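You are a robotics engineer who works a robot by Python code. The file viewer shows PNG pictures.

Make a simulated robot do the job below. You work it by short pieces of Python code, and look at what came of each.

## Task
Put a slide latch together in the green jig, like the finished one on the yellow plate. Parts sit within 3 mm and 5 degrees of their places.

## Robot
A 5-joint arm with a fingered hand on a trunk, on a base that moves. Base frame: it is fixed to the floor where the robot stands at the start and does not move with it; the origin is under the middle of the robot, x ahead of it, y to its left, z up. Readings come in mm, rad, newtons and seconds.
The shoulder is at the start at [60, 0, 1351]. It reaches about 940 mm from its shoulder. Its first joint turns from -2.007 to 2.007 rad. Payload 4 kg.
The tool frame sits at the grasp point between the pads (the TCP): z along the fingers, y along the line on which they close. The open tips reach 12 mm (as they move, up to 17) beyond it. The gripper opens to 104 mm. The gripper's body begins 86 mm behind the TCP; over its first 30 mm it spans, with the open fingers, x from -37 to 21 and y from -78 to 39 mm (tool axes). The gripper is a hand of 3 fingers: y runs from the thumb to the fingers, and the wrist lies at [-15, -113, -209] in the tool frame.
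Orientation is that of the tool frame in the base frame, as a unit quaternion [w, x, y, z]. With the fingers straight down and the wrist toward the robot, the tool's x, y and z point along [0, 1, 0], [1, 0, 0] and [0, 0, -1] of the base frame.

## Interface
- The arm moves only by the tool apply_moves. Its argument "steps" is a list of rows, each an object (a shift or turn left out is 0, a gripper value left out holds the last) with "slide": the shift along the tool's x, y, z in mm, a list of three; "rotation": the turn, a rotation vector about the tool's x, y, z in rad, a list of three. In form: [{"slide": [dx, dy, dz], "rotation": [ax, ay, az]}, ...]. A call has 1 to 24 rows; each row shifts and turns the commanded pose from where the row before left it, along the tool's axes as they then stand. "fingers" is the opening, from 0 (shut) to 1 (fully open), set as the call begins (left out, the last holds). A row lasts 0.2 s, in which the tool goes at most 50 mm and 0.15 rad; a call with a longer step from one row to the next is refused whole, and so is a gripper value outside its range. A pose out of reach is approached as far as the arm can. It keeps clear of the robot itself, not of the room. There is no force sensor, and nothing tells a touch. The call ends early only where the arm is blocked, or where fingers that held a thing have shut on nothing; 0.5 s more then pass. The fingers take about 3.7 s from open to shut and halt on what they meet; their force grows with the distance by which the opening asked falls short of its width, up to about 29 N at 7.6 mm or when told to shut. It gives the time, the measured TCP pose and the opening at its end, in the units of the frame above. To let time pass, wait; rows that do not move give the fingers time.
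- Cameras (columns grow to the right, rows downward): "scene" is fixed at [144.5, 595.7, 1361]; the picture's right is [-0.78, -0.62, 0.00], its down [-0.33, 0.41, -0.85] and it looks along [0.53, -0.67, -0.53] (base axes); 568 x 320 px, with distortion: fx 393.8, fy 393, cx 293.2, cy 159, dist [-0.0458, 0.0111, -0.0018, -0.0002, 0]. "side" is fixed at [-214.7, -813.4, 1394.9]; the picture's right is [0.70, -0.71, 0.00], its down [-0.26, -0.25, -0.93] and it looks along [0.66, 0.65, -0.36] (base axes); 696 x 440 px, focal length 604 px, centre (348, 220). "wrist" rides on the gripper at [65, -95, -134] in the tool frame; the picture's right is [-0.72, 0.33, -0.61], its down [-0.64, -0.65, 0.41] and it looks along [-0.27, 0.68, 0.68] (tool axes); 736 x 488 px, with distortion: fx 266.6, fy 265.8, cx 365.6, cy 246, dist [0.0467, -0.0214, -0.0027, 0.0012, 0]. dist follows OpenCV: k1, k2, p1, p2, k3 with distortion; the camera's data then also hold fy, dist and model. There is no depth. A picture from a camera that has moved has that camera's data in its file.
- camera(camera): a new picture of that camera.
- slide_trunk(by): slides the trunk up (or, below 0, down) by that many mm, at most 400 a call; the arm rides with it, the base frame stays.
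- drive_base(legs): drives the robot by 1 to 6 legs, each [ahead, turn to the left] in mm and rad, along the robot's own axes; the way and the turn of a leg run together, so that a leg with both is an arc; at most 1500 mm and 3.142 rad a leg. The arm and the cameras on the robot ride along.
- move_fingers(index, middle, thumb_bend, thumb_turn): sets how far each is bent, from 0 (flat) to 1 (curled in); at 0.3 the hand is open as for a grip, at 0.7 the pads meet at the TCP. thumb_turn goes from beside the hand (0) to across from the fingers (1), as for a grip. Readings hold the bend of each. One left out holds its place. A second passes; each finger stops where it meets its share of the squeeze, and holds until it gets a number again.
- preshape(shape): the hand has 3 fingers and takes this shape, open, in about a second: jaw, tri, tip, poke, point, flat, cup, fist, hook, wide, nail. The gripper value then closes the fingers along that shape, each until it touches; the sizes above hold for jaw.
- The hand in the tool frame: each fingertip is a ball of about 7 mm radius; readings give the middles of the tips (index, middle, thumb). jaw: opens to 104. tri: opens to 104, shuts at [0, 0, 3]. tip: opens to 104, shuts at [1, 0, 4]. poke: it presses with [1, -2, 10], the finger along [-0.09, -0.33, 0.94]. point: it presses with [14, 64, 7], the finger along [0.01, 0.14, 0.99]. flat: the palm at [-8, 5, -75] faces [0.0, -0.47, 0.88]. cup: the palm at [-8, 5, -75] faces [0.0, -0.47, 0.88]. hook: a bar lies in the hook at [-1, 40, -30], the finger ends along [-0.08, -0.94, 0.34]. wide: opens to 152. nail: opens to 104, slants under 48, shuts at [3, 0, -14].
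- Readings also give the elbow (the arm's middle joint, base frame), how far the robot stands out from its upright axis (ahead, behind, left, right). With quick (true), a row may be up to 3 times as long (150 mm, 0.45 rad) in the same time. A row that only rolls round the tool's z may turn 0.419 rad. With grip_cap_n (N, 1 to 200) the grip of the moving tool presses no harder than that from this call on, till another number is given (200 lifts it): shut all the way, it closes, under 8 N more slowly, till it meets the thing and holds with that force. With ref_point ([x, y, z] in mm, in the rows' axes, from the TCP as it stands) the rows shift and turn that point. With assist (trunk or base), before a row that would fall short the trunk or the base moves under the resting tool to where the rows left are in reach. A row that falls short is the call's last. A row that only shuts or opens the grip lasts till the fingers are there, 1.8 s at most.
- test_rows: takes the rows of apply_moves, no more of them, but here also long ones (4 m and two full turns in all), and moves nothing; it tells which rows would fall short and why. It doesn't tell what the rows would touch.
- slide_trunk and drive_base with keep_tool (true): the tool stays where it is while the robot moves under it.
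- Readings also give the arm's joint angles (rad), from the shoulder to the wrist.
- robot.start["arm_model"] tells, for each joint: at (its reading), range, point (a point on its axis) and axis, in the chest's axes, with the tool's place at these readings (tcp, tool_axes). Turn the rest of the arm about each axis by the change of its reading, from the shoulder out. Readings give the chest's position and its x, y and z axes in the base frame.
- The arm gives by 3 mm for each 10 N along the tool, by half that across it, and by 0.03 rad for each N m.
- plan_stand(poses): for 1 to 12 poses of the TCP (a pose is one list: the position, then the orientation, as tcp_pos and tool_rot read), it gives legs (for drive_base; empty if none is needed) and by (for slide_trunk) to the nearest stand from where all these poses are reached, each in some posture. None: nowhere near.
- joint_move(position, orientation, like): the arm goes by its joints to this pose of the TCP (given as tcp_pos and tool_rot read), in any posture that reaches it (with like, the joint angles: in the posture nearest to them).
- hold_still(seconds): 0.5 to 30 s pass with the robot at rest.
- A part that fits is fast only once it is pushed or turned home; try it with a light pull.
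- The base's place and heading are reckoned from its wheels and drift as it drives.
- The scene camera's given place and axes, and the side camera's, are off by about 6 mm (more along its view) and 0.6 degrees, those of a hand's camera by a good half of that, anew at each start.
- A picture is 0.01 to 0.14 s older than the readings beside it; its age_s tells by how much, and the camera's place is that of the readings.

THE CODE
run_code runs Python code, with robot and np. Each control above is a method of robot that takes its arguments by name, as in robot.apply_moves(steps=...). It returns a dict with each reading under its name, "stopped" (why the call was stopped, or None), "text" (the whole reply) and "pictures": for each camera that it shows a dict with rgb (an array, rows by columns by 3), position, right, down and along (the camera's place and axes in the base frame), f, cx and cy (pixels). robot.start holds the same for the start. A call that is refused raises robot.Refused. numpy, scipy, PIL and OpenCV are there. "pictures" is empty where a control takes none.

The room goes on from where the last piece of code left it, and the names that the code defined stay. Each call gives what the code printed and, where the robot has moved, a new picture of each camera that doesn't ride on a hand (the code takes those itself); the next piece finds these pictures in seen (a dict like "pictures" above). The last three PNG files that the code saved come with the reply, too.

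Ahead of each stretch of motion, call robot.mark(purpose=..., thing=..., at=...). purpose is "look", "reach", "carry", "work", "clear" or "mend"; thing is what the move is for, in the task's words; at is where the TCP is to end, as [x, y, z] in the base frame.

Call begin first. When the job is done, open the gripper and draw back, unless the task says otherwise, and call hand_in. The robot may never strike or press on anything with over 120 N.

Request:
begin()

```text
The code runs in /workdir/runs/start0.
t: 0.0
tcp_pos: [401.7, -196.0, 1022.2]
tool_rot: [0.208, 0.856, 0.454, 0.134]
finger_gap: 103.4
shape: jaw
bend: [0.3, 0.3, 0.3, 0.97]
fingertips: [[6.3, 58.0, 3.0], [-11.1, 59.0, 4.4], [0.0, -58.2, 2.0]]
joint angles: [0.565, 1.052, 0.0, 2.536, 0.0, -1.592, 0.045]
elbow: [324.6, -170.0, 1486.4]
trunk travel left (down, up): [-864.0, 126.0]
robot x, y, heading: [0.2, -1.4, 0.004]
stands out: [460.0, 286.0, 326.0, 326.0]
chest position: [-0.2, -0.8, 1351.4]
chest axes: [[1.0, 0.0, 0.0], [0.0, 1.0, 0.0], [0.0, 0.0, 1.0]]
at 0 s; pictures: scene, side
```

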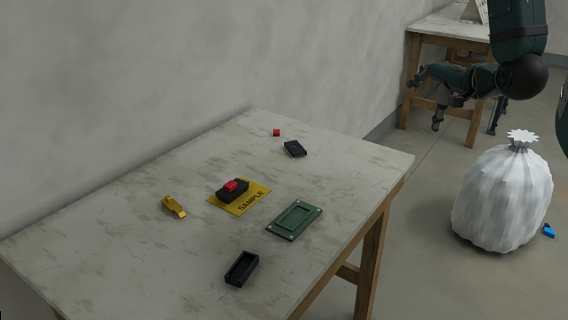

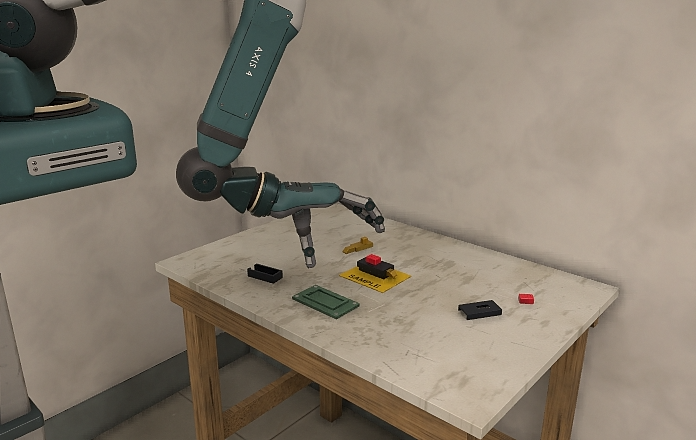

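```python
from PIL import Image
import cv2, json
s=robot.start
for k,v in s.items():
    if k not in('pictures',): print(k, v)
for k,p in s['pictures'].items():
    print(k,{a:b for a,b in p.items() if a!='rgb'})
def crop(p,box,sc,name):
    im=Image.fromarray(np.asarray(p['rgb'] if isinstance(p,dict) else p).astype(np.uint8)).crop(box)
    im=im.resize((int(im.width*sc),int(im.height*sc)),Image.BICUBIC); im.save(name)
crop(s['pictures']['scene'],(140,110,350,300),5,'a.png')
crop(s['pictures']['side'],(230,220,550,340),4,'b.png')
r=robot.camera(camera='wrist'); print(r.keys()); 
Image.fromarray(r['pictures']['wrist']['rgb']).save('c.png')
print({a:b for a,b in r['pictures']['wrist'].items() if a!='rgb'})
```

```text
stopped None
text t: 0.0
tcp_pos: [401.7, -196.0, 1022.2]
tool_rot: [0.208, 0.856, 0.454, 0.134]
finger_gap: 103.4
shape: jaw
bend: [0.3, 0.3, 0.3, 0.97]
fingertips: [[6.3, 58.0, 3.0], [-11.1, 59.0, 4.4], [0.0, -58.2, 2.0]]
joint angles: [0.565, 1.052, 0.0, 2.536, 0.0, -1.592, 0.045]
elbow: [324.6, -170.0, 1486.4]
trunk travel left (down, up): [-864.0, 126.0]
robot x, y, heading: [0.2, -1.4, 0.004]
stands out: [460.0, 286.0, 326.0, 326.0]
chest position: [-0.2, -0.8, 1351.4]
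chest axes: [[1.0, 0.0, 0.0], [0.0, 1.0, 0.0], [0.0, 0.0, 1.0]]
t 0.0
tcp_pos [401.7, -196.0, 1022.2]
tool_rot [0.208, 0.856, 0.454, 0.134]
finger_gap 103.4
shape jaw
bend [0.3, 0.3, 0.3, 0.97]
fingertips [[6.3, 58.0, 3.0], [-11.1, 59.0, 4.4], [0.0, -58.2, 2.0]]
joint angles [0.565, 1.052, 0.0, 2.536, 0.0, -1.592, 0.045]
elbow [324.6, -170.0, 1486.4]
trunk travel left (down, up) [-864.0, 126.0]
robot x, y, heading [0.2, -1.4, 0.004]
stands out [460.0, 286.0, 326.0, 326.0]
chest position [-0.2, -0.8, 1351.4]
chest axes [[1.0, 0.0, 0.0], [0.0, 1.0, 0.0], [0.0, 0.0, 1.0]]
arm_model {'at': [0.56479, 1.05278, 0.0, 2.53579, 0.0, -1.59157, 0.04625], 'range': [[-1.95477, 1.95477], [-0.31416, 2.70526], [0.0, 0.0], [0.03491, 2.56563], [0.0, 0.0], [-2.00713, 2.00713], [-3.00197, 3.00197]], 'point': [[60.0, 0.0, -99.9], [60.0, 0.0, 0.1], [134.7, -47.3, 50.5], [324.7, -167.7, 135.6], [311.7, -159.5, 17.2], [223.7, -103.7, -200.3], [277.5, -137.8, -229.2]], 'axis': [[0.0, 0.0, -1.0], [0.5352, 0.8447, 0.0], [0.0, 0.0, 0.0], [0.5352, 0.8447, 0.0], [0.0, 0.0, 0.0], [0.5352, 0.8447, 0.0], [0.7692, -0.4873, -0.4134]], 'slides': [False, False, False, False, False, False, False], 'tcp': [401.6, -196.7, -329.1], 'tool_axes': [[0.5508, 0.8336, 0.0421], [0.7217, -0.501, 0.4777], [0.4193, -0.2327, -0.8775]]}
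scene {'position': array([ 144.5,  595.7, 1361. ]), 'right': array([-0.7834, -0.6215,  0.    ]), 'down': array([-0.3264,  0.4115, -0.8509]), 'along': array([ 0.5288, -0.6666, -0.5253]), 'f': 393.8, 'cx': 293.2, 'cy': 159.0, 'fy': 393.0, 'dist': array([-0.0458,  0.0111, -0.0018, -0.0002,  0.    ]), 'model': 'radial', 'age_s': 0.042}
wrist {'position': array([ 312.2,  -64.4, 1097.7]), 'right': array([-0.4177, -0.6212,  0.663 ]), 'down': array([-0.6543, -0.3007, -0.6938]), 'along': array([ 0.6304, -0.7237, -0.2808]), 'f': 266.6, 'cx': 365.6, 'cy': 246.0, 'fy': 265.8, 'dist': array([ 0.0467, -0.0214, -0.0027,  0.0012,  0.    ]), 'model': 'radial', 'age_s': 0.03}
side {'position': array([-214.7, -813.4, 1394.9]), 'right': array([ 0.7022, -0.712 ,  0.    ]), 'down': array([-0.2577, -0.2542, -0.9322]), 'along': array([ 0.6637,  0.6546, -0.362 ]), 'f': 604.4, 'cx': 348.0, 'cy': 220.0, 'age_s': 0.035}
dict_keys(['stopped', 'text', 'taken', 'pictures'])
{'position': array([ 312.2,  -64.4, 1097.7]), 'right': array([-0.4177, -0.6212,  0.663 ]), 'down': array([-0.6543, -0.3007, -0.6938]), 'along': array([ 0.6304, -0.7237, -0.2808]), 'f': 266.6, 'cx': 365.6, 'cy': 246.0, 'fy': 265.8, 'dist': array([ 0.0467, -0.0214, -0.0027,  0.0012,  0.    ]), 'model': 'radial', 'age_s': 0.03}
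at 0 s; pictures: a.png, b.png, c.png
```

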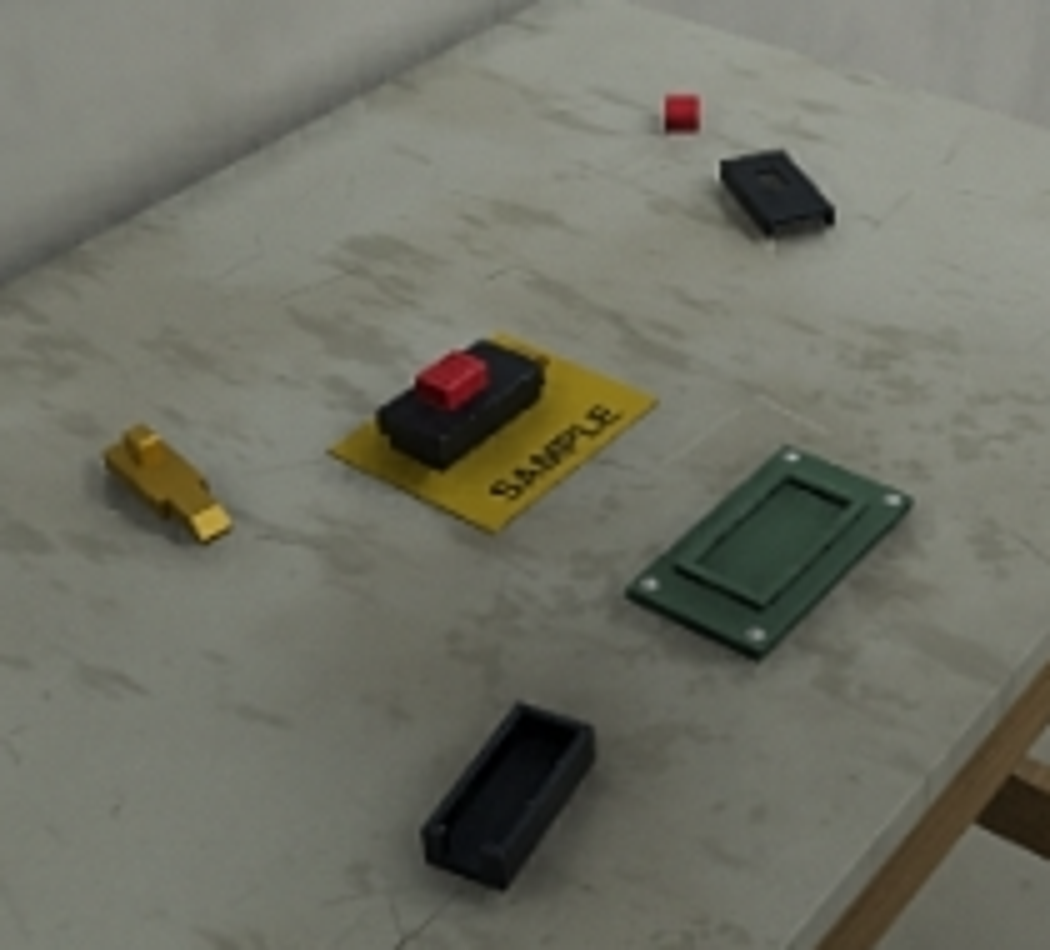

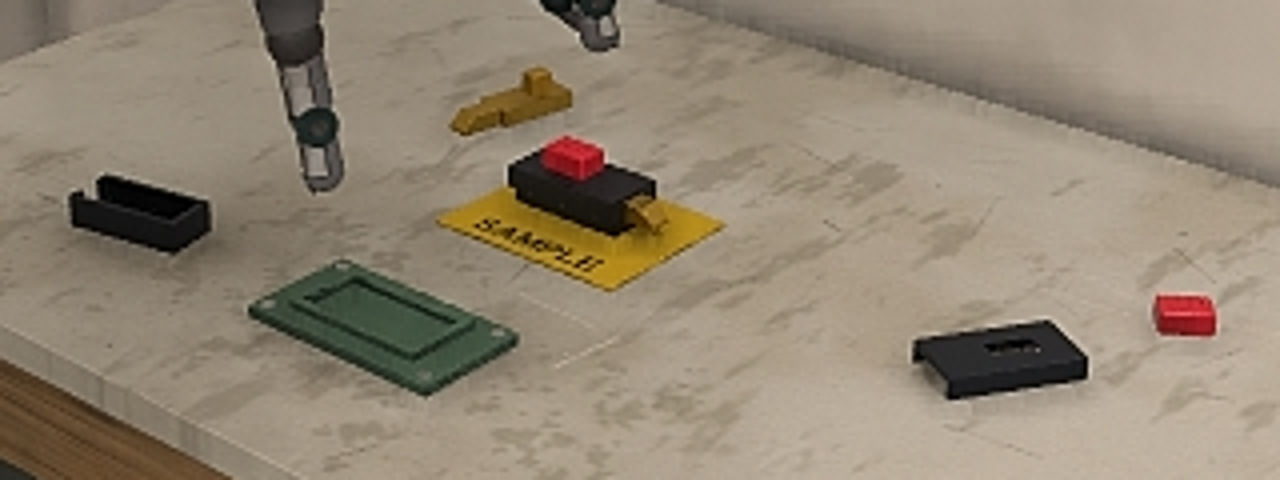

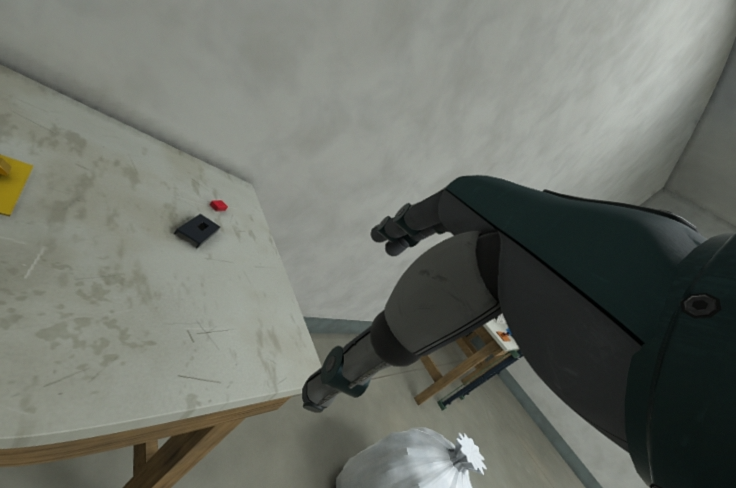

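```python
from scipy.spatial.transform import Rotation as Rot
from scipy.optimize import least_squares
np.set_printoptions(precision=2,suppress=True,linewidth=150)
def Kd(p):
    K=np.array([[p['f'],0,p['cx']],[0,p.get('fy',p['f']),p['cy']],[0,0,1.]])
    d=np.array(p.get('dist',np.zeros(5)),float); return K,d
def Rc(p):
    M=np.array([p['right'],p['down'],p['along']],float)
    u,_,v=np.linalg.svd(M); return u@v
def ray(p,uv):
    K,d=Kd(p); x=cv2.undistortPoints(np.array([[uv]],float),K,d)[0,0]
    v=Rc(p).T@np.array([x[0],x[1],1]); return np.array(p['position'],float),v/np.linalg.norm(v)
def proj(p,X):
    K,d=Kd(p); X=np.atleast_2d(X).astype(float); Y=(X-p['position'])@Rc(p).T
    return cv2.projectPoints(Y,np.zeros(3),np.zeros(3),K,d)[0][:,0]
def onz(p,uv,z):
    o,v=ray(p,uv); return o+v*(z-o[2])/v[2]
def tri(*obs):
    A=np.zeros((3,3));b=np.zeros(3);rs=[]
    for p,uv in obs:
        o,v=ray(p,uv);M=np.eye(3)-np.outer(v,v);A+=M;b+=M@o;rs.append((o,M))
    X=np.linalg.solve(A,b);return X,[round(float(np.linalg.norm(M@(X-o))),1) for o,M in rs]
def avg(cam,n=8):
    ps=[robot.camera(camera=cam)['pictures'][cam] for i in range(n)]
    p=dict(ps[-1]); p['rgb']=np.mean([q['rgb'].astype(float) for q in ps],0); p['sd']=np.std([q['rgb'].astype(float) for q in ps],0).mean(); return p
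S0=avg('scene');D0=avg('side');W0=avg('wrist')
print(S0['sd'],D0['sd'],W0['sd'])
sc=lambda x,y:(140+x/5-.5,110+y/5-.5)
sd=lambda x,y:(230+x/4-.5,220+y/4-.5)
for n,a,b in [('screw',sc(650,583),sd(342,266)),('screw',sc(756,634),sd(267,303)),('screw',sc(893,499),sd(425,377)),('screw',sc(791,457),sd(500,333)),
 ('pl',sc(328,452),None),('pl',sc(496,533),sd(437,221)),('pl',sc(659,402),sd(610,290)),('pl',sc(500,331),sd(726,225)),('knob',sc(682,112),sd(1185,314)),('sknob',sc(452,370),sd(574,149)),('post',sc(142,432),sd(537,74)),('slot',sc(773,178),sd(1012,346)),
 ('tc',(415,156),(481,432)),('tc',(253,107),(619,288))]:
    if b: print(n,*tri((S0,a),(D0,b)))
```

```text
0.6905851968817193 0.7550231176350033 7.031982891464068
screw [605.84  98.45 761.31] [2.9, 2.9]
screw [546.96  94.92 761.56] [3.0, 3.0]
screw [555.37 -21.06 759.2 ] [3.4, 3.4]
screw [614.9  -17.02 759.4 ] [2.6, 2.6]
pl [692.93 110.85 754.08] [2.3, 2.3]
pl [702.81 -18.08 752.56] [2.5, 2.5]
pl [813.3  -12.47 752.86] [3.2, 3.2]
knob [ 898.98 -265.73  756.4 ] [2.8, 2.8]
sknob [764.31  66.41 792.53] [2.6, 2.6]
post [859.37 185.31 778.06] [3.5, 3.5]
slot [ 790.33 -224.51  763.5 ] [2.8, 2.8]
tc [ 481.65 -425.32  742.88] [5.3, 5.3]
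tc [1115.37 -384.33  743.7 ] [2.5, 2.5]
at 0 s; pictures: none, as the robot has not moved
```

```python
def tile(items,name,cols=3,size=480,gamma=1.0):
    ims=[]
    for p,(u,v),h in items:
        a=np.asarray(p['rgb'],float); a=255*(np.clip(a,0,255)/255)**gamma
        im=Image.fromarray(a.astype(np.uint8)).crop((u-h,v-h,u+h,v+h)).resize((size,size),Image.LANCZOS); ims.append(im)
    rows=(len(ims)+cols-1)//cols; o=Image.new('RGB',(cols*size,rows*size))
    for i,im in enumerate(ims): o.paste(im,((i%cols)*size,(i//cols)*size))
    o.save(name)
tile([(S0,(232,190),24),(S0,(174,207),24),(S0,(241,269),24),(S0,(294,148),24),(S0,(276,132),12),(S0,(294,220),32)],'a.png',gamma=.6)
tile([(D0,(377,267),24),(D0,(358,245),24),(D0,(265,273),24),(D0,(480,310),24),(D0,(526,298),12),(D0,(326,302),40)],'b.png',gamma=.6)
tile([(W0,(197,230),30),(W0,(219,205),15),(W0,(20,180),40)],'c.png',gamma=.6)
```

```text
at 0 s; pictures: a.png, b.png, c.png
```

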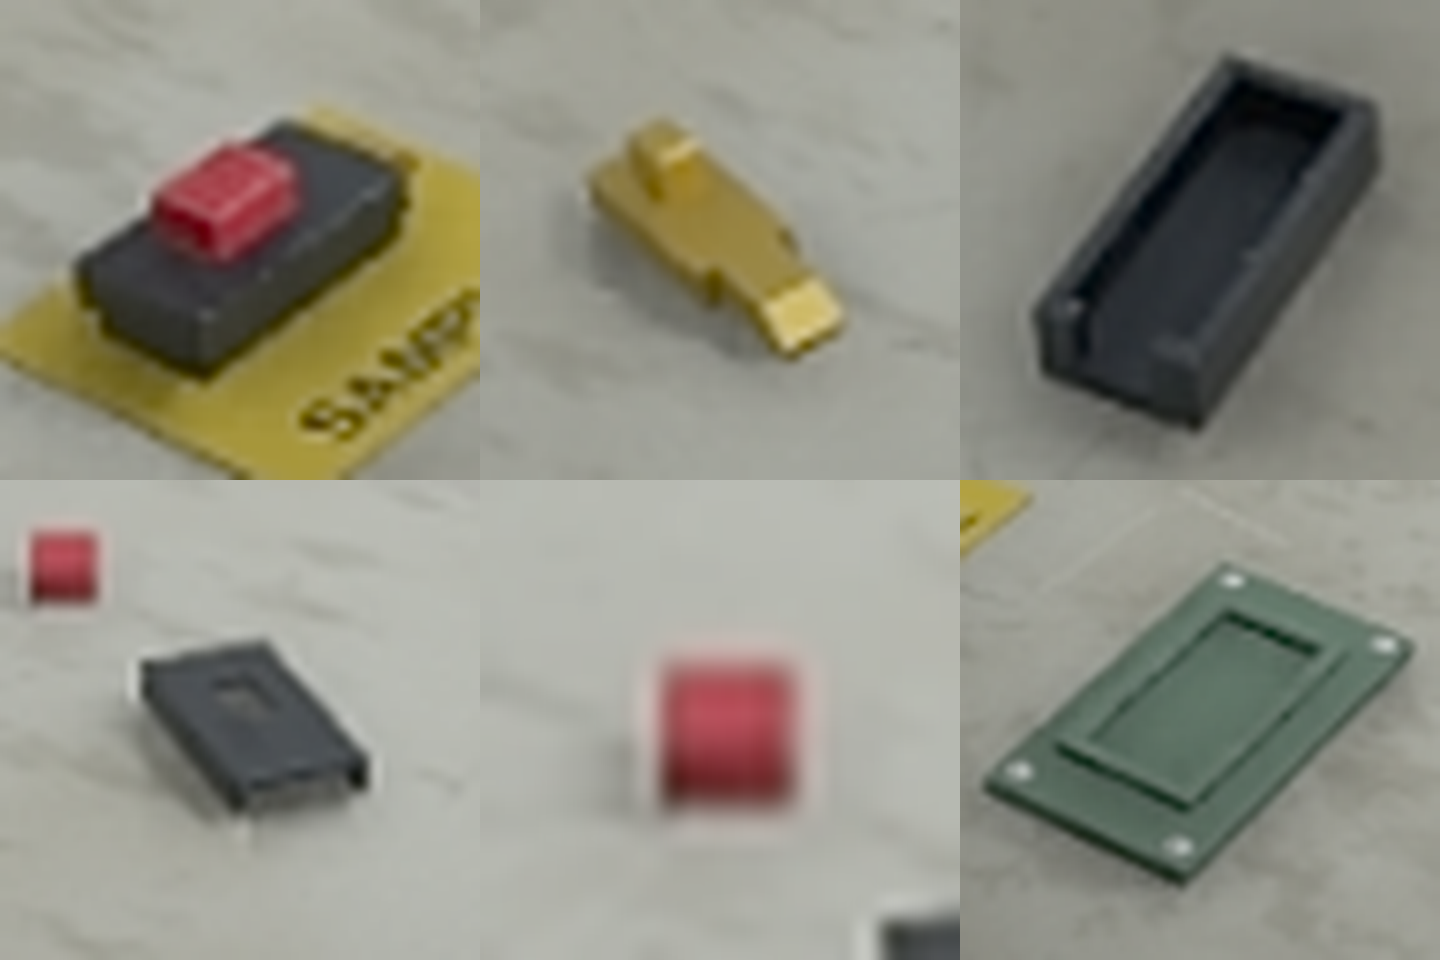

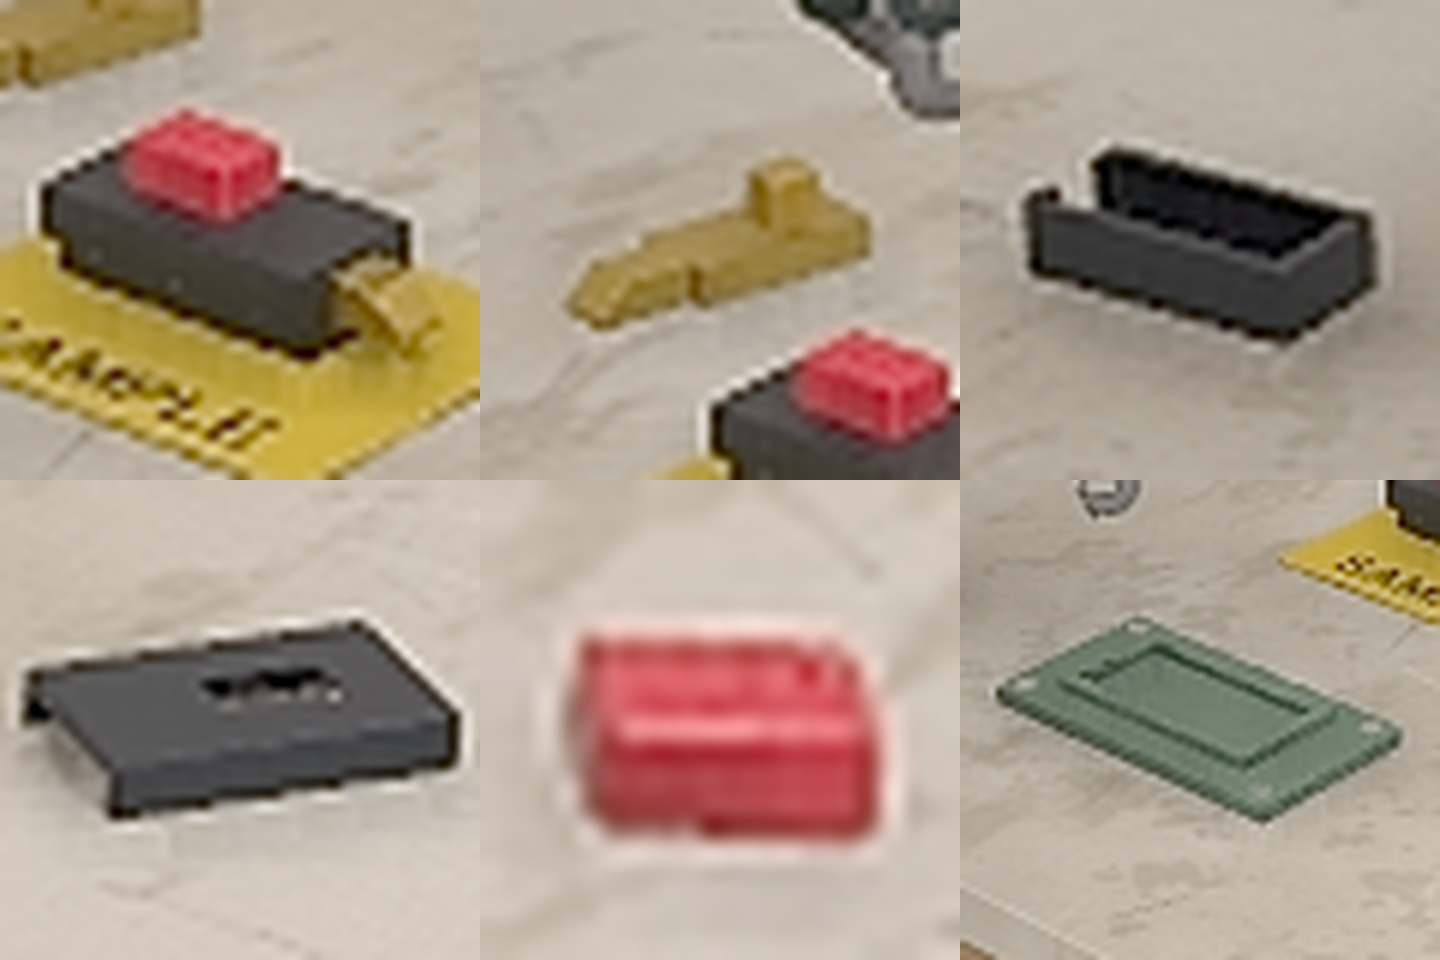

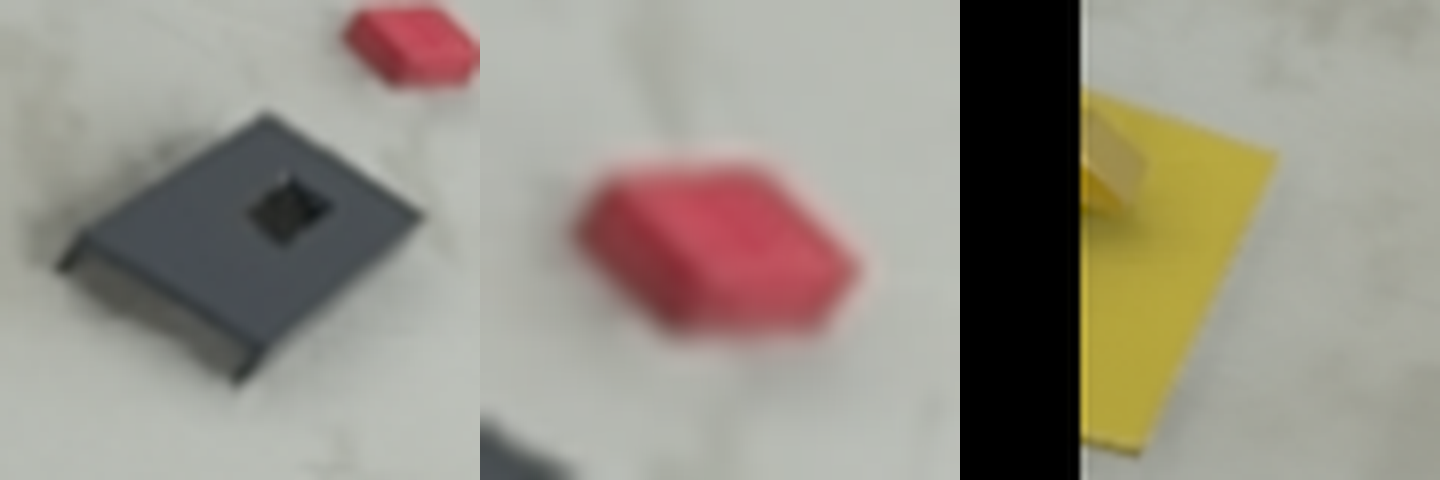

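```python
def T(c,h,col,row,size=480):
    return lambda x,y:(c[0]-h+(x-col*size)*2*h/size-.5,c[1]-h+(y-row*size)*2*h/size-.5)
sS,sB,sH,sC,sK,sJ=T((232,190),24,0,0),T((174,207),24,1,0),T((241,269),24,2,0),T((294,148),24,0,1),T((276,132),12,1,1),T((294,220),32,2,1)
dS,dB,dH,dC,dK,dJ=T((377,267),24,0,0),T((358,245),24,1,0),T((265,273),24,2,0),T((480,310),24,0,1),T((526,298),12,1,1),T((326,302),40,2,1)
wC,wK=T((197,230),30,0,0),T((219,205),15,1,0)
L=[('H open far top',sH(1037,308),dH(1110,147)),('H open near top',sH(1198,365),dH(1026,200)),('H rear near top',sH(1378,105),dH(1288,272)),('H rear far top',sH(1225,55),dH(1372,215)),('H open near bot',sH(1198,432),dH(1030,268)),('H rear near bot',sH(1383,165),dH(1290,342)),
('B post top',sB(662,138),dB(785,170)),('B tip +y',sB(790,358),dB(567,310)),('B tip -y',sB(845,328),dB(600,330)),
('C a',sC(235,785),dC(25,675)),('C b',sC(365,760),dC(112,770)),('C c',sC(268,640),dC(460,712)),('C d',sC(140,662),dC(360,622)),('C b bot',sC(367,790),dC(114,820)),
('S rear far top',sS(76,265),dS(135,138)),('S rear near top',sS(205,318),dS(42,185)),('S front near top',sS(410,170),dS(322,280)),('S front far top',sS(288,120),dS(410,222)),
('J rim',sJ(1057,742),dJ(1160,640)),('J rim',sJ(1190,800),dJ(1057,680)),('J rim',sJ(1343,648),dJ(1248,760)),('J rim',sJ(1225,600),dJ(1340,708))]
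for n,a,b in L: print(n,*tri((S0,a),(D0,b)))
for n,a,b in [('C a',wC(85,238),dC(25,675)),('C b',wC(257,347),dC(112,770)),('C c',wC(425,215),dC(460,712)),('C d',wC(267,112),dC(360,622))]: print('w',n,*tri((W0,a),(D0,b)))
for uv in [(585,640),(850,648),(878,735),(605,728)]: print('knob',onz(D0,dK(*uv),763))
print('table',[onz(D0,uv,748) for uv in [(155,263),(481,432),(619,288)]],[onz(S0,uv,748) for uv in [(415,156),(253,107),(0,240),(285,319)]])
print('bag',[onz(S0,uv,0) for uv in [(455,235),(490,253),(530,240),(549,232)]], 'other table',[onz(S0,uv,0) for uv in [(402,130),(470,148)]],'wall',[onz(S0,uv,0) for uv in [(375,143),(398,125)]])
print('leg',onz(D0,(330,420),0),'wall',onz(D0,(150,432),0),onz(D0,(250,370),0))
crop(D0,(0,200,696,440),2,'a.png');crop(S0,(284,0,568,320),3,'b.png');crop(W0,(0,280,560,488),2.5,'c.png')
```

```text
H open far top [569.9  269.96 773.77] [3.4, 3.4]
H open near top [536.99 260.   773.58] [2.5, 2.5]
H rear near top [557.46 187.91 772.48] [2.2, 2.2]
H rear far top [590.99 197.71 772.64] [2.9, 2.9]
H open near bot [537.71 261.15 755.1 ] [2.5, 2.5]
H rear near bot [557.17 187.73 754.85] [2.5, 2.5]
B post top [860.12 185.86 778.06] [2.4, 2.4]
B tip +y [795.42 202.18 753.19] [2.4, 2.4]
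B tip -y [793.09 187.43 753.42] [2.9, 2.9]
C a [ 761.26 -182.88  761.62] [3.3, 3.3]
C b [ 740.55 -218.92  761.41] [3.0, 3.0]
C c [ 808.94 -258.79  762.52] [2.1, 2.1]
C d [ 830.01 -221.84  762.43] [3.1, 3.1]
C b bot [ 740.61 -220.38  750.18] [3.1, 3.1]
S rear far top [779.96 102.62 778.27] [4.0, 4.0]
S rear near top [740.4   97.26 779.12] [2.6, 2.6]
S front near top [749.87  17.1  776.54] [1.0, 1.0]
S front far top [788.26  22.48 777.59] [2.0, 2.0]
J rim [603.93  83.22 762.48] [3.3, 3.3]
J rim [552.48  82.09 766.19] [4.0, 4.0]
J rim [562.04  -6.96 763.62] [2.8, 2.8]
J rim [608.82  -4.63 763.55] [1.1, 1.1]
w C a [ 751.7  -189.8   770.56] [5.5, 5.5]
w C b [ 734.38 -223.69  768.56] [5.5, 5.5]
w C c [ 802.03 -263.46  771.1 ] [5.8, 5.8]
w C d [ 821.53 -227.24  771.23] [6.2, 6.2]
knob [ 889.65 -251.71  763.  ]
knob [ 908.43 -273.38  763.  ]
knob [ 892.52 -285.44  763.  ]
knob [ 873.17 -263.58  763.  ]
table [array([421.36, 491.33, 748.  ]), array([ 468.7, -429.6,  748. ]), array([1101.05, -388.36,  748.  ])] [array([ 484.59, -423.53,  748.  ]), array([1113.17, -381.19,  748.  ]), array([1062.56,  504.77,  748.  ]), array([432.45, 256.37, 748.  ])]
bag [array([  419.46, -1064.72,     0.  ]), array([  241.37, -1042.96,     0.  ]), array([  106.12, -1259.87,     0.  ]), array([   39.94, -1385.01,     0.  ])] other table [array([ 1132.69, -1963.13,     0.  ]), array([  640.98, -2008.37,     0.  ])] wall [array([ 1196.  , -1658.74,     0.  ]), array([ 1193.2 , -2021.26,     0.  ])]
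leg [945.21 417.6    0.  ] wall [480.28 803.61   0.  ] [927.58 848.58   0.  ]
at 0 s; pictures: a.png, b.png, c.png
```

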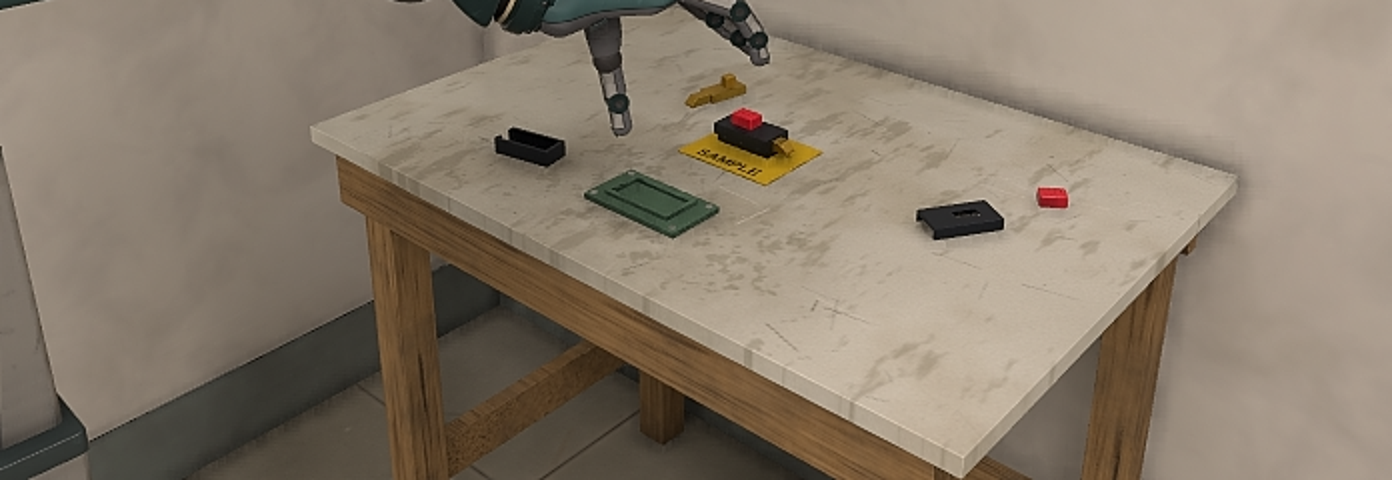

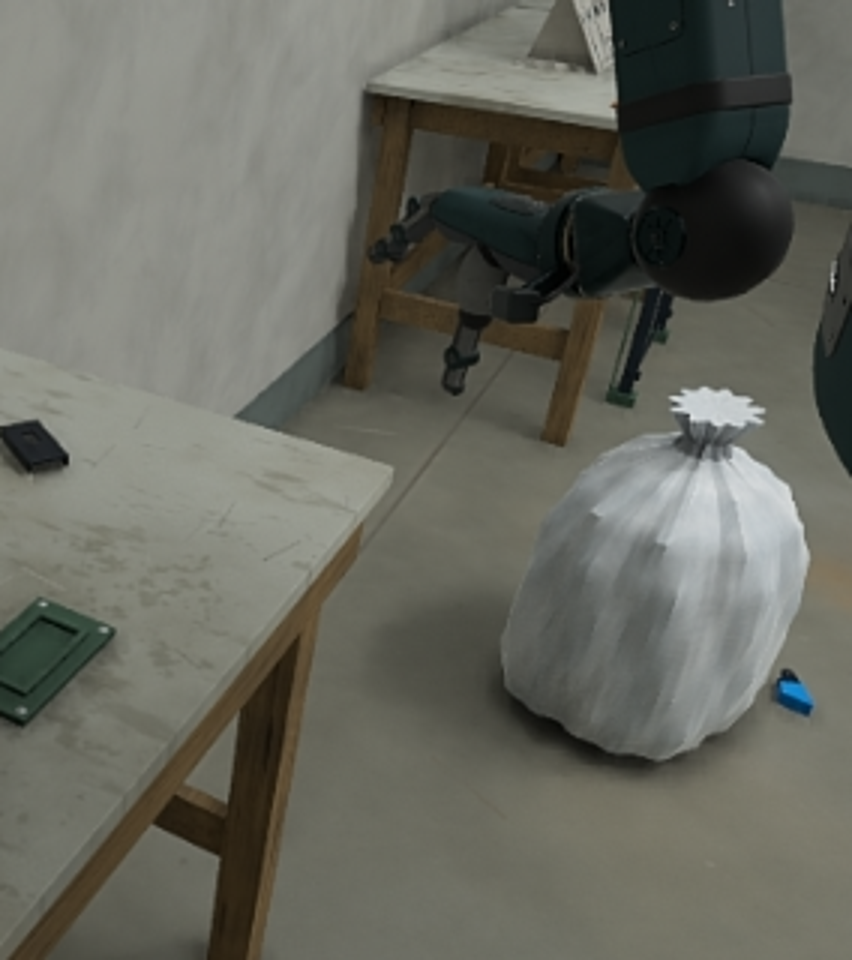

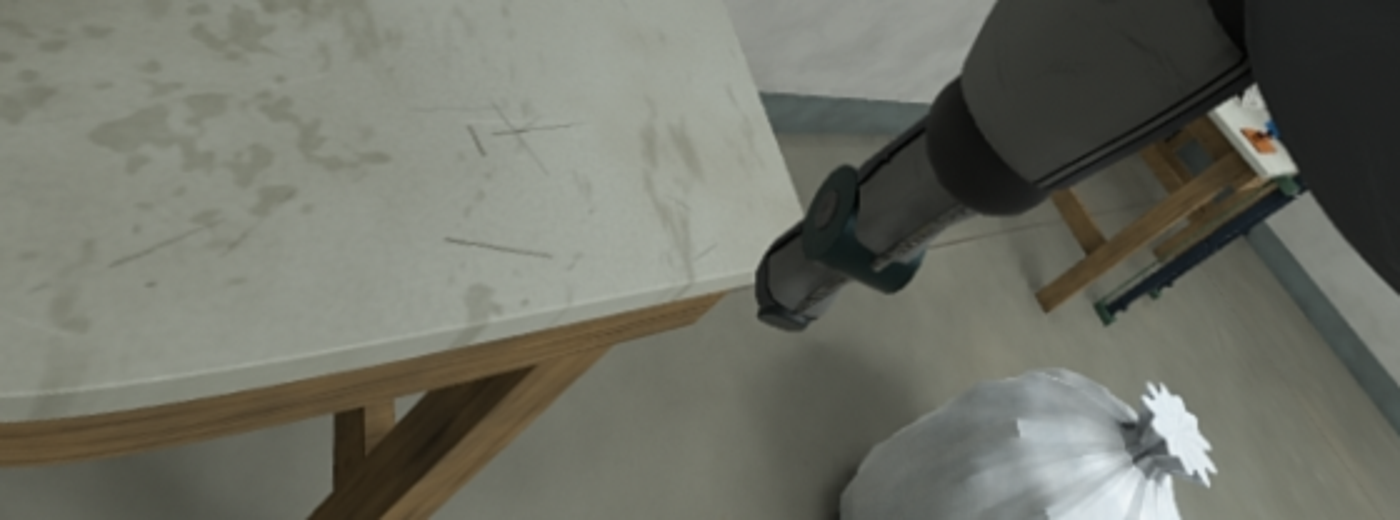

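```python
d2r=np.pi/180
Rz=lambda a:Rot.from_rotvec([0,0,a]).as_matrix(); Ry=lambda a:Rot.from_rotvec([0,a,0]).as_matrix(); Rx=lambda a:Rot.from_rotvec([a,0,0]).as_matrix()
am=s['arm_model']; TA=np.array(am['tool_axes']).T
AX=TA.T@np.array(am['axis'][6]); WR=TA.T@(np.array(am['point'][5])-am['tcp']); print(AX*100,WR)
AX[0]=0;AX/=np.linalg.norm(AX)
G=np.array([AX,[1,0,0],np.cross(AX,[1,0,0])])   # tool->roll frame
PD=np.arcsin(AX[2])  # pitch for straight down
def q2R(q): return Rot.from_quat([q[1],q[2],q[3],q[0]]).as_matrix()
def R2q(R): q=Rot.from_matrix(R).as_quat(); return [q[3],q[0],q[1],q[2]]
SH=np.array([60.,0.])
def ori(p,pitch,roll,sh=None):
    sh=SH if sh is None else sh
    M=Ry(pitch)@Rx(roll)@G; lat=-(M@WR)[1]; d=np.array(p[:2])-sh
    a=np.arctan2(d[1],d[0])-np.arcsin(lat/np.linalg.norm(d)); return Rz(a)@M
def apr(p,R,sh=None):
    sh=SH if sh is None else sh
    w=np.array(p)+R@WR; a=np.arctan2(w[1]-sh[1],w[0]-sh[0]); M=Rz(-a)@R@G.T
    pitch=np.arctan2(-M[2,0],M[0,0]); N=Ry(-pitch)@M
    return a,pitch,np.arctan2(N[2,1],N[1,1]),M[1,0]
def pr_for(dn,flip=False):
    v=G@np.array(dn)/np.linalg.norm(dn)   # down in roll frame
    pitch=np.arcsin(v[0]); roll=np.arctan2(-v[1],-v[2])
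    if flip: pitch=np.pi-pitch; roll=roll-np.pi*np.sign(roll)
    return pitch,roll
last=s
def pose(r=None):
    r=r or last; return np.array(r['tcp_pos'],float),q2R(r['tool_rot'])
def rows_from(p,R,seq):
    rows=[]
    for p2,R2 in seq:
        rows.append({'slide':[float(x) for x in R.T@(p2-p)],'rotation':[float(x) for x in Rot.from_matrix(R.T@R2).as_rotvec()]}); p,R=p2,R2
    return rows
p,R=pose(); print(np.array(apr(p,R))/d2r, PD/d2r)
for fl in (0,1):
  for ph in(-7,7):
    dn=[np.sin(ph*d2r),0,np.cos(ph*d2r)]; pr=pr_for(dn,fl); P=[564,229,762] if not fl else [581,39,770]
    R2=ori(P,*pr,sh=np.array([60,0]) if not fl else np.array([195,-15])); print(fl,ph,np.array(pr)/d2r,R2@dn,np.arctan2(R2[1,1],R2[0,1])/d2r)
a0,p0,r0,_=apr(p,R); P=np.array([564,229,1000.]);pr=pr_for([-.12,0,1])
seq=[(p+(P-p)*t,ori(p+(P-p)*t,p0+(pr[0]-p0)*t,r0+(pr[1]-r0)*t)) for t in np.linspace(0,1,13)[1:]]
print(robot.test_rows(steps=rows_from(p,R,seq))['text'])
for P,sh in [([899,-266,760],[195,-15]),([899,-266,760],[260,-15])]:
    sh=np.array(sh);ps=[list(map(float,list(X)+R2q(ori(X,PD,0,sh)))) for X in (P,[860,186,770],[581,39,770])]
    print(robot.plan_stand(poses=ps)['text'])
```

```text
[ 0.01 60.18 79.87] [ -15.04 -113.46 -209.26]
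[-32.03  24.42   2.74  -0.41] 53.00273913609126
0 -7 [52.44 11.53] [ 0.  0. -1.] 12.991347767809314
0 7 [ 52.44 -11.53] [ 0.  0. -1.] 32.82839987894799
1 -7 [ 127.56 -168.47] [ 0.  0. -1.] -178.01802759433696
1 7 [127.56 168.47] [ 0.  0. -1.] -161.7200525441636
every row is in reach
fingertips at the last pose, as now bent (base frame): [[618.0, 248.0, 998.0], [623.0, 232.0, 995.0], [506.0, 215.0, 998.0]]
legs: [[150.0, 0.0], [0.0, -0.262]]
by: -300.0
legs: [[225.0, 0.0], [0.0, -0.262]]
by: -100.0
at 0 s; pictures: scene, side
```

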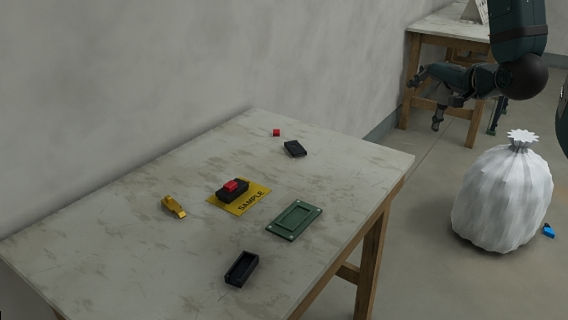

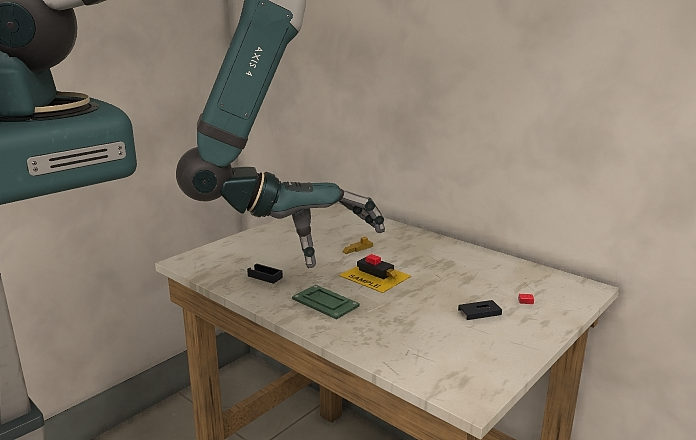

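```python
from scipy.interpolate import PchipInterpolator
V={}; LOG=[]
def show(r):
    print({k:r[k] for k in ('t','stopped','tcp_pos','tool_rot','finger_gap','bend','fingertips','joint angles','chest position','robot x, y, heading') if k in r})
def shot(name,n=6,fixed=True):
    V[name]=dict(wrist=avg('wrist',n),r={k:v for k,v in last.items() if k!='pictures'})
    if fixed: V[name]['scene']=avg('scene',3);V[name]['side']=avg('side',3)
    return V[name]['wrist']
def save(p,name,sc=2,gamma=.8,box=None):
    a=255*(np.clip(p['rgb'],0,255)/255)**gamma; crop(a,box or (0,0,a.shape[1],a.shape[0]),sc,name)
V['0']=dict(wrist=W0,scene=S0,side=D0,r={k:v for k,v in s.items() if k!='pictures'})
def state():
    p,R=pose(); a,pi,ro,_=apr(p,R); return np.array([*p,pi,ro])
def path(wps,v=40,w=.13,ease=.5):
    X=np.array([state()]+[list(x) for x in wps],float)
    def dist(a,b): return max(np.linalg.norm(a[:3]-b[:3])/v,Rot.from_matrix(ori(a[:3],*a[3:]).T@ori(b[:3],*b[3:])).magnitude()/w,1e-6)
    u=np.cumsum([0]+[dist(a,b) for a,b in zip(X,X[1:])]); f=PchipInterpolator(u,X)
    uu=np.linspace(0,u[-1],200); Y=f(uu); L=np.cumsum([0]+[dist(a,b) for a,b in zip(Y,Y[1:])])
    n=max(1,int(np.ceil(L[-1]+2*(1-ease)))) if L[-1]>.6 else 1
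    wt=np.ones(n); wt[0]=ease; wt[-1]=ease; t=np.cumsum(wt)/wt.sum()*L[-1]
    return [(y[:3],ori(y[:3],*y[3:])) for y in f(np.interp(t,L,uu))]
def run(seq,test=False,**kw):
    global last
    for i in range(0,len(seq),24):
        rows=rows_from(*pose(),seq[i:i+24])
        if test: print(len(seq),robot.test_rows(steps=rows)['text']); return
        last=robot.apply_moves(steps=rows,**(kw if i==0 else {})); LOG.append((seq[i:i+24][-1],{k:v for k,v in last.items() if k!='pictures'}))
        if last['stopped']: print(last['text']); break
    show(last); p,R=pose(); print('err',p-seq[-1][0],Rot.from_matrix(R@seq[-1][1].T).as_rotvec()/d2r)
prH=pr_for([np.sin(-5.5*d2r),0,np.cos(5.5*d2r)])
robot.mark(purpose='reach',thing='latch housing',at=[564,229,762])
last=robot.slide_trunk(by=-170); show(last)
save(shot('1'),'a.png')
run(path([[520,30,845,46*d2r,7*d2r]]),fingers=0.65)
save(shot('2'),'b.png')
```

```text
{'t': 2.6, 'stopped': None, 'tcp_pos': [401.0, -196.1, 851.0], 'tool_rot': [0.208, 0.855, 0.455, 0.135], 'finger_gap': 103.4, 'bend': [0.3, 0.3, 0.3, 0.97], 'fingertips': [[6.3, 58.0, 3.0], [-11.1, 59.0, 4.4], [0.0, -58.2, 2.0]], 'joint angles': [0.564, 1.054, 0.0, 2.534, 0.0, -1.592, 0.047], 'chest position': [0.1, -0.1, 1181.2], 'robot x, y, heading': [0.2, -1.4, 0.004]}
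{'t': 4.6, 'stopped': None, 'tcp_pos': [520.5, 27.5, 846.1], 'tool_rot': [0.013, 0.73, 0.68, 0.068], 'finger_gap': 66.7, 'bend': [0.44, 0.44, 0.45, 0.99], 'fingertips': [[6.6, 40.8, 4.8], [-11.4, 41.1, 3.7], [0.4, -41.1, 2.9]], 'joint angles': [-0.019, 0.799, 0.0, 2.3, 0.0, -0.723, 0.117], 'chest position': [0.1, 0.2, 1181.2], 'robot x, y, heading': [0.2, -1.4, 0.004]}
err [ 0.5 -2.5  1.1] [-0.15  0.38 -0.06]
at 5 s; pictures: scene, side, a.png, b.png
```

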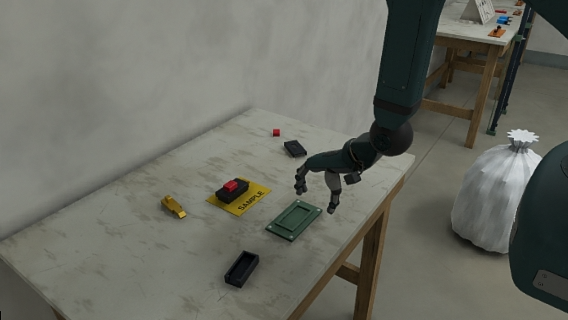

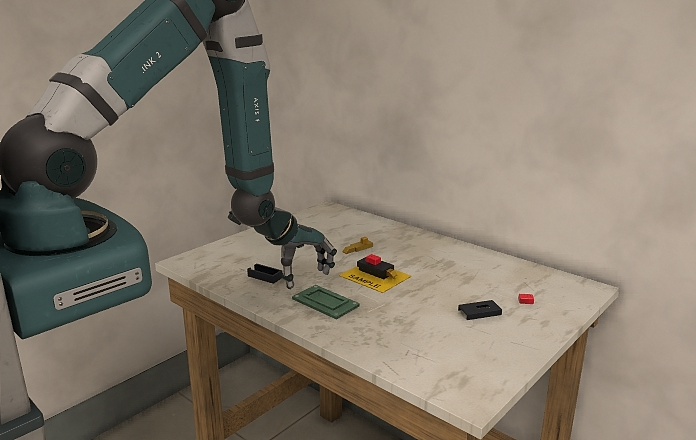

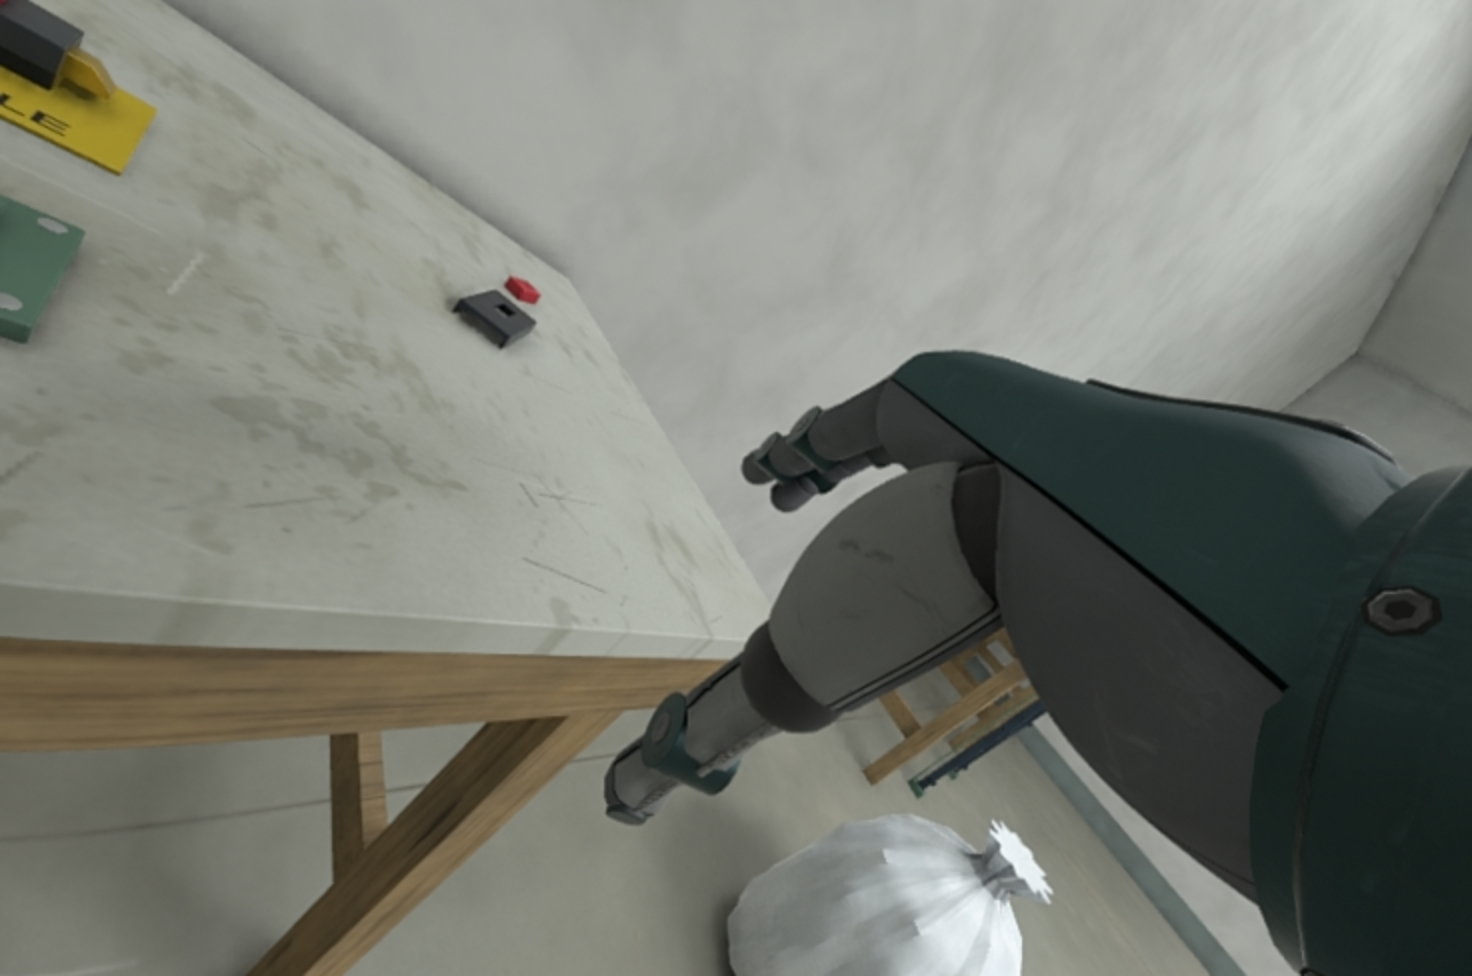

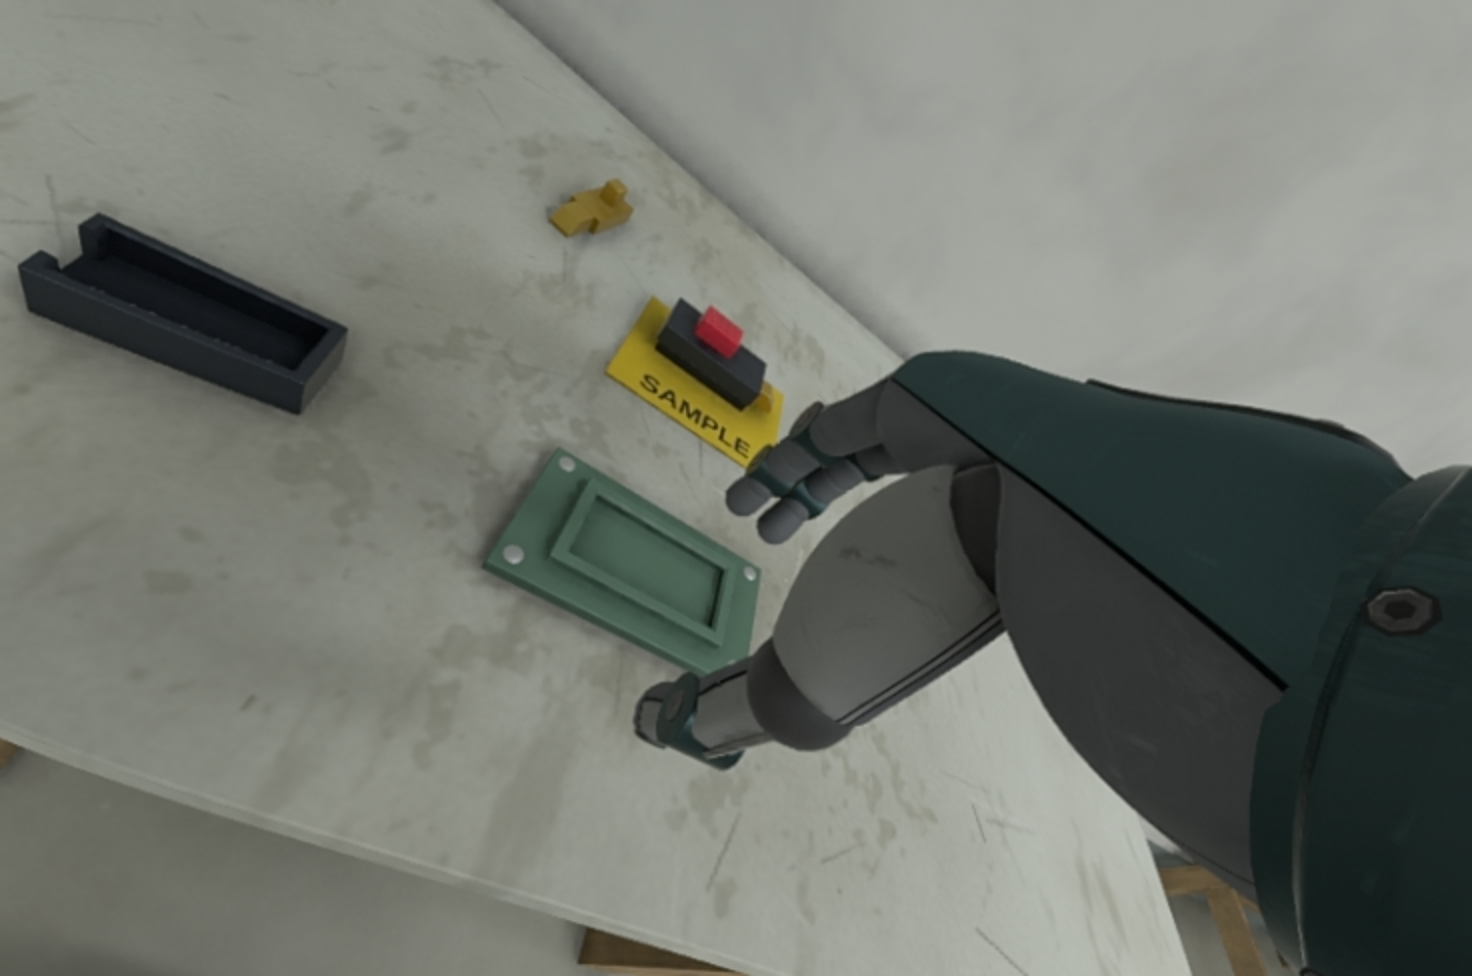

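```python
W2=V['2']['wrist']; h=lambda x,y:(x/2-.5,y/2-.5)
for (n,a,b),w in zip(L[:6],[h(100,213),h(19,268),h(304,383),h(348,328),h(27,310),h(298,414)]): print(n,*tri((S0,a),(D0,b),(W2,w)),onz(W2,w,773 if 'top' in n else 755))
print(robot.camera(camera='wrist')['text'])
run(path([[556,195,828,*prH],[562,227,803,*prH]]))
save(shot('3'),'a.png')
```

```text
H open far top [571.65 269.5  774.03] [1.8, 5.0, 3.2] [576.38 270.84 773.  ]
H open near top [537.79 259.86 773.6 ] [1.9, 3.2, 1.4] [539.7  260.51 773.  ]
H rear near top [558.78 186.52 772.25] [1.3, 3.7, 2.8] [560.61 184.5  773.  ]
H rear far top [592.74 196.01 772.73] [1.4, 4.8, 3.9] [596.37 194.09 773.  ]
H open near bot [538.3  260.87 754.89] [2.2, 3.0, 0.9] [539.08 260.41 755.  ]
H rear near bot [558.24 186.33 754.46] [1.8, 3.7, 2.5] [559.53 184.25 755.  ]
taken
{'t': 6.5, 'stopped': None, 'tcp_pos': [563.5, 228.2, 801.5], 'tool_rot': [-0.037, 0.609, 0.791, 0.033], 'finger_gap': 66.7, 'bend': [0.44, 0.44, 0.45, 0.99], 'fingertips': [[6.6, 40.8, 4.8], [-11.4, 41.1, 3.7], [0.3, -41.5, 2.8]], 'joint angles': [-0.389, 0.983, 0.0, 1.888, 0.0, -0.389, 0.164], 'chest position': [0.1, 0.1, 1181.2], 'robot x, y, heading': [0.2, -1.4, 0.004]}
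err [ 1.5  1.2 -1.5] [ 0.27 -0.35 -0.16]
at 6 s; pictures: scene, side, a.png
```

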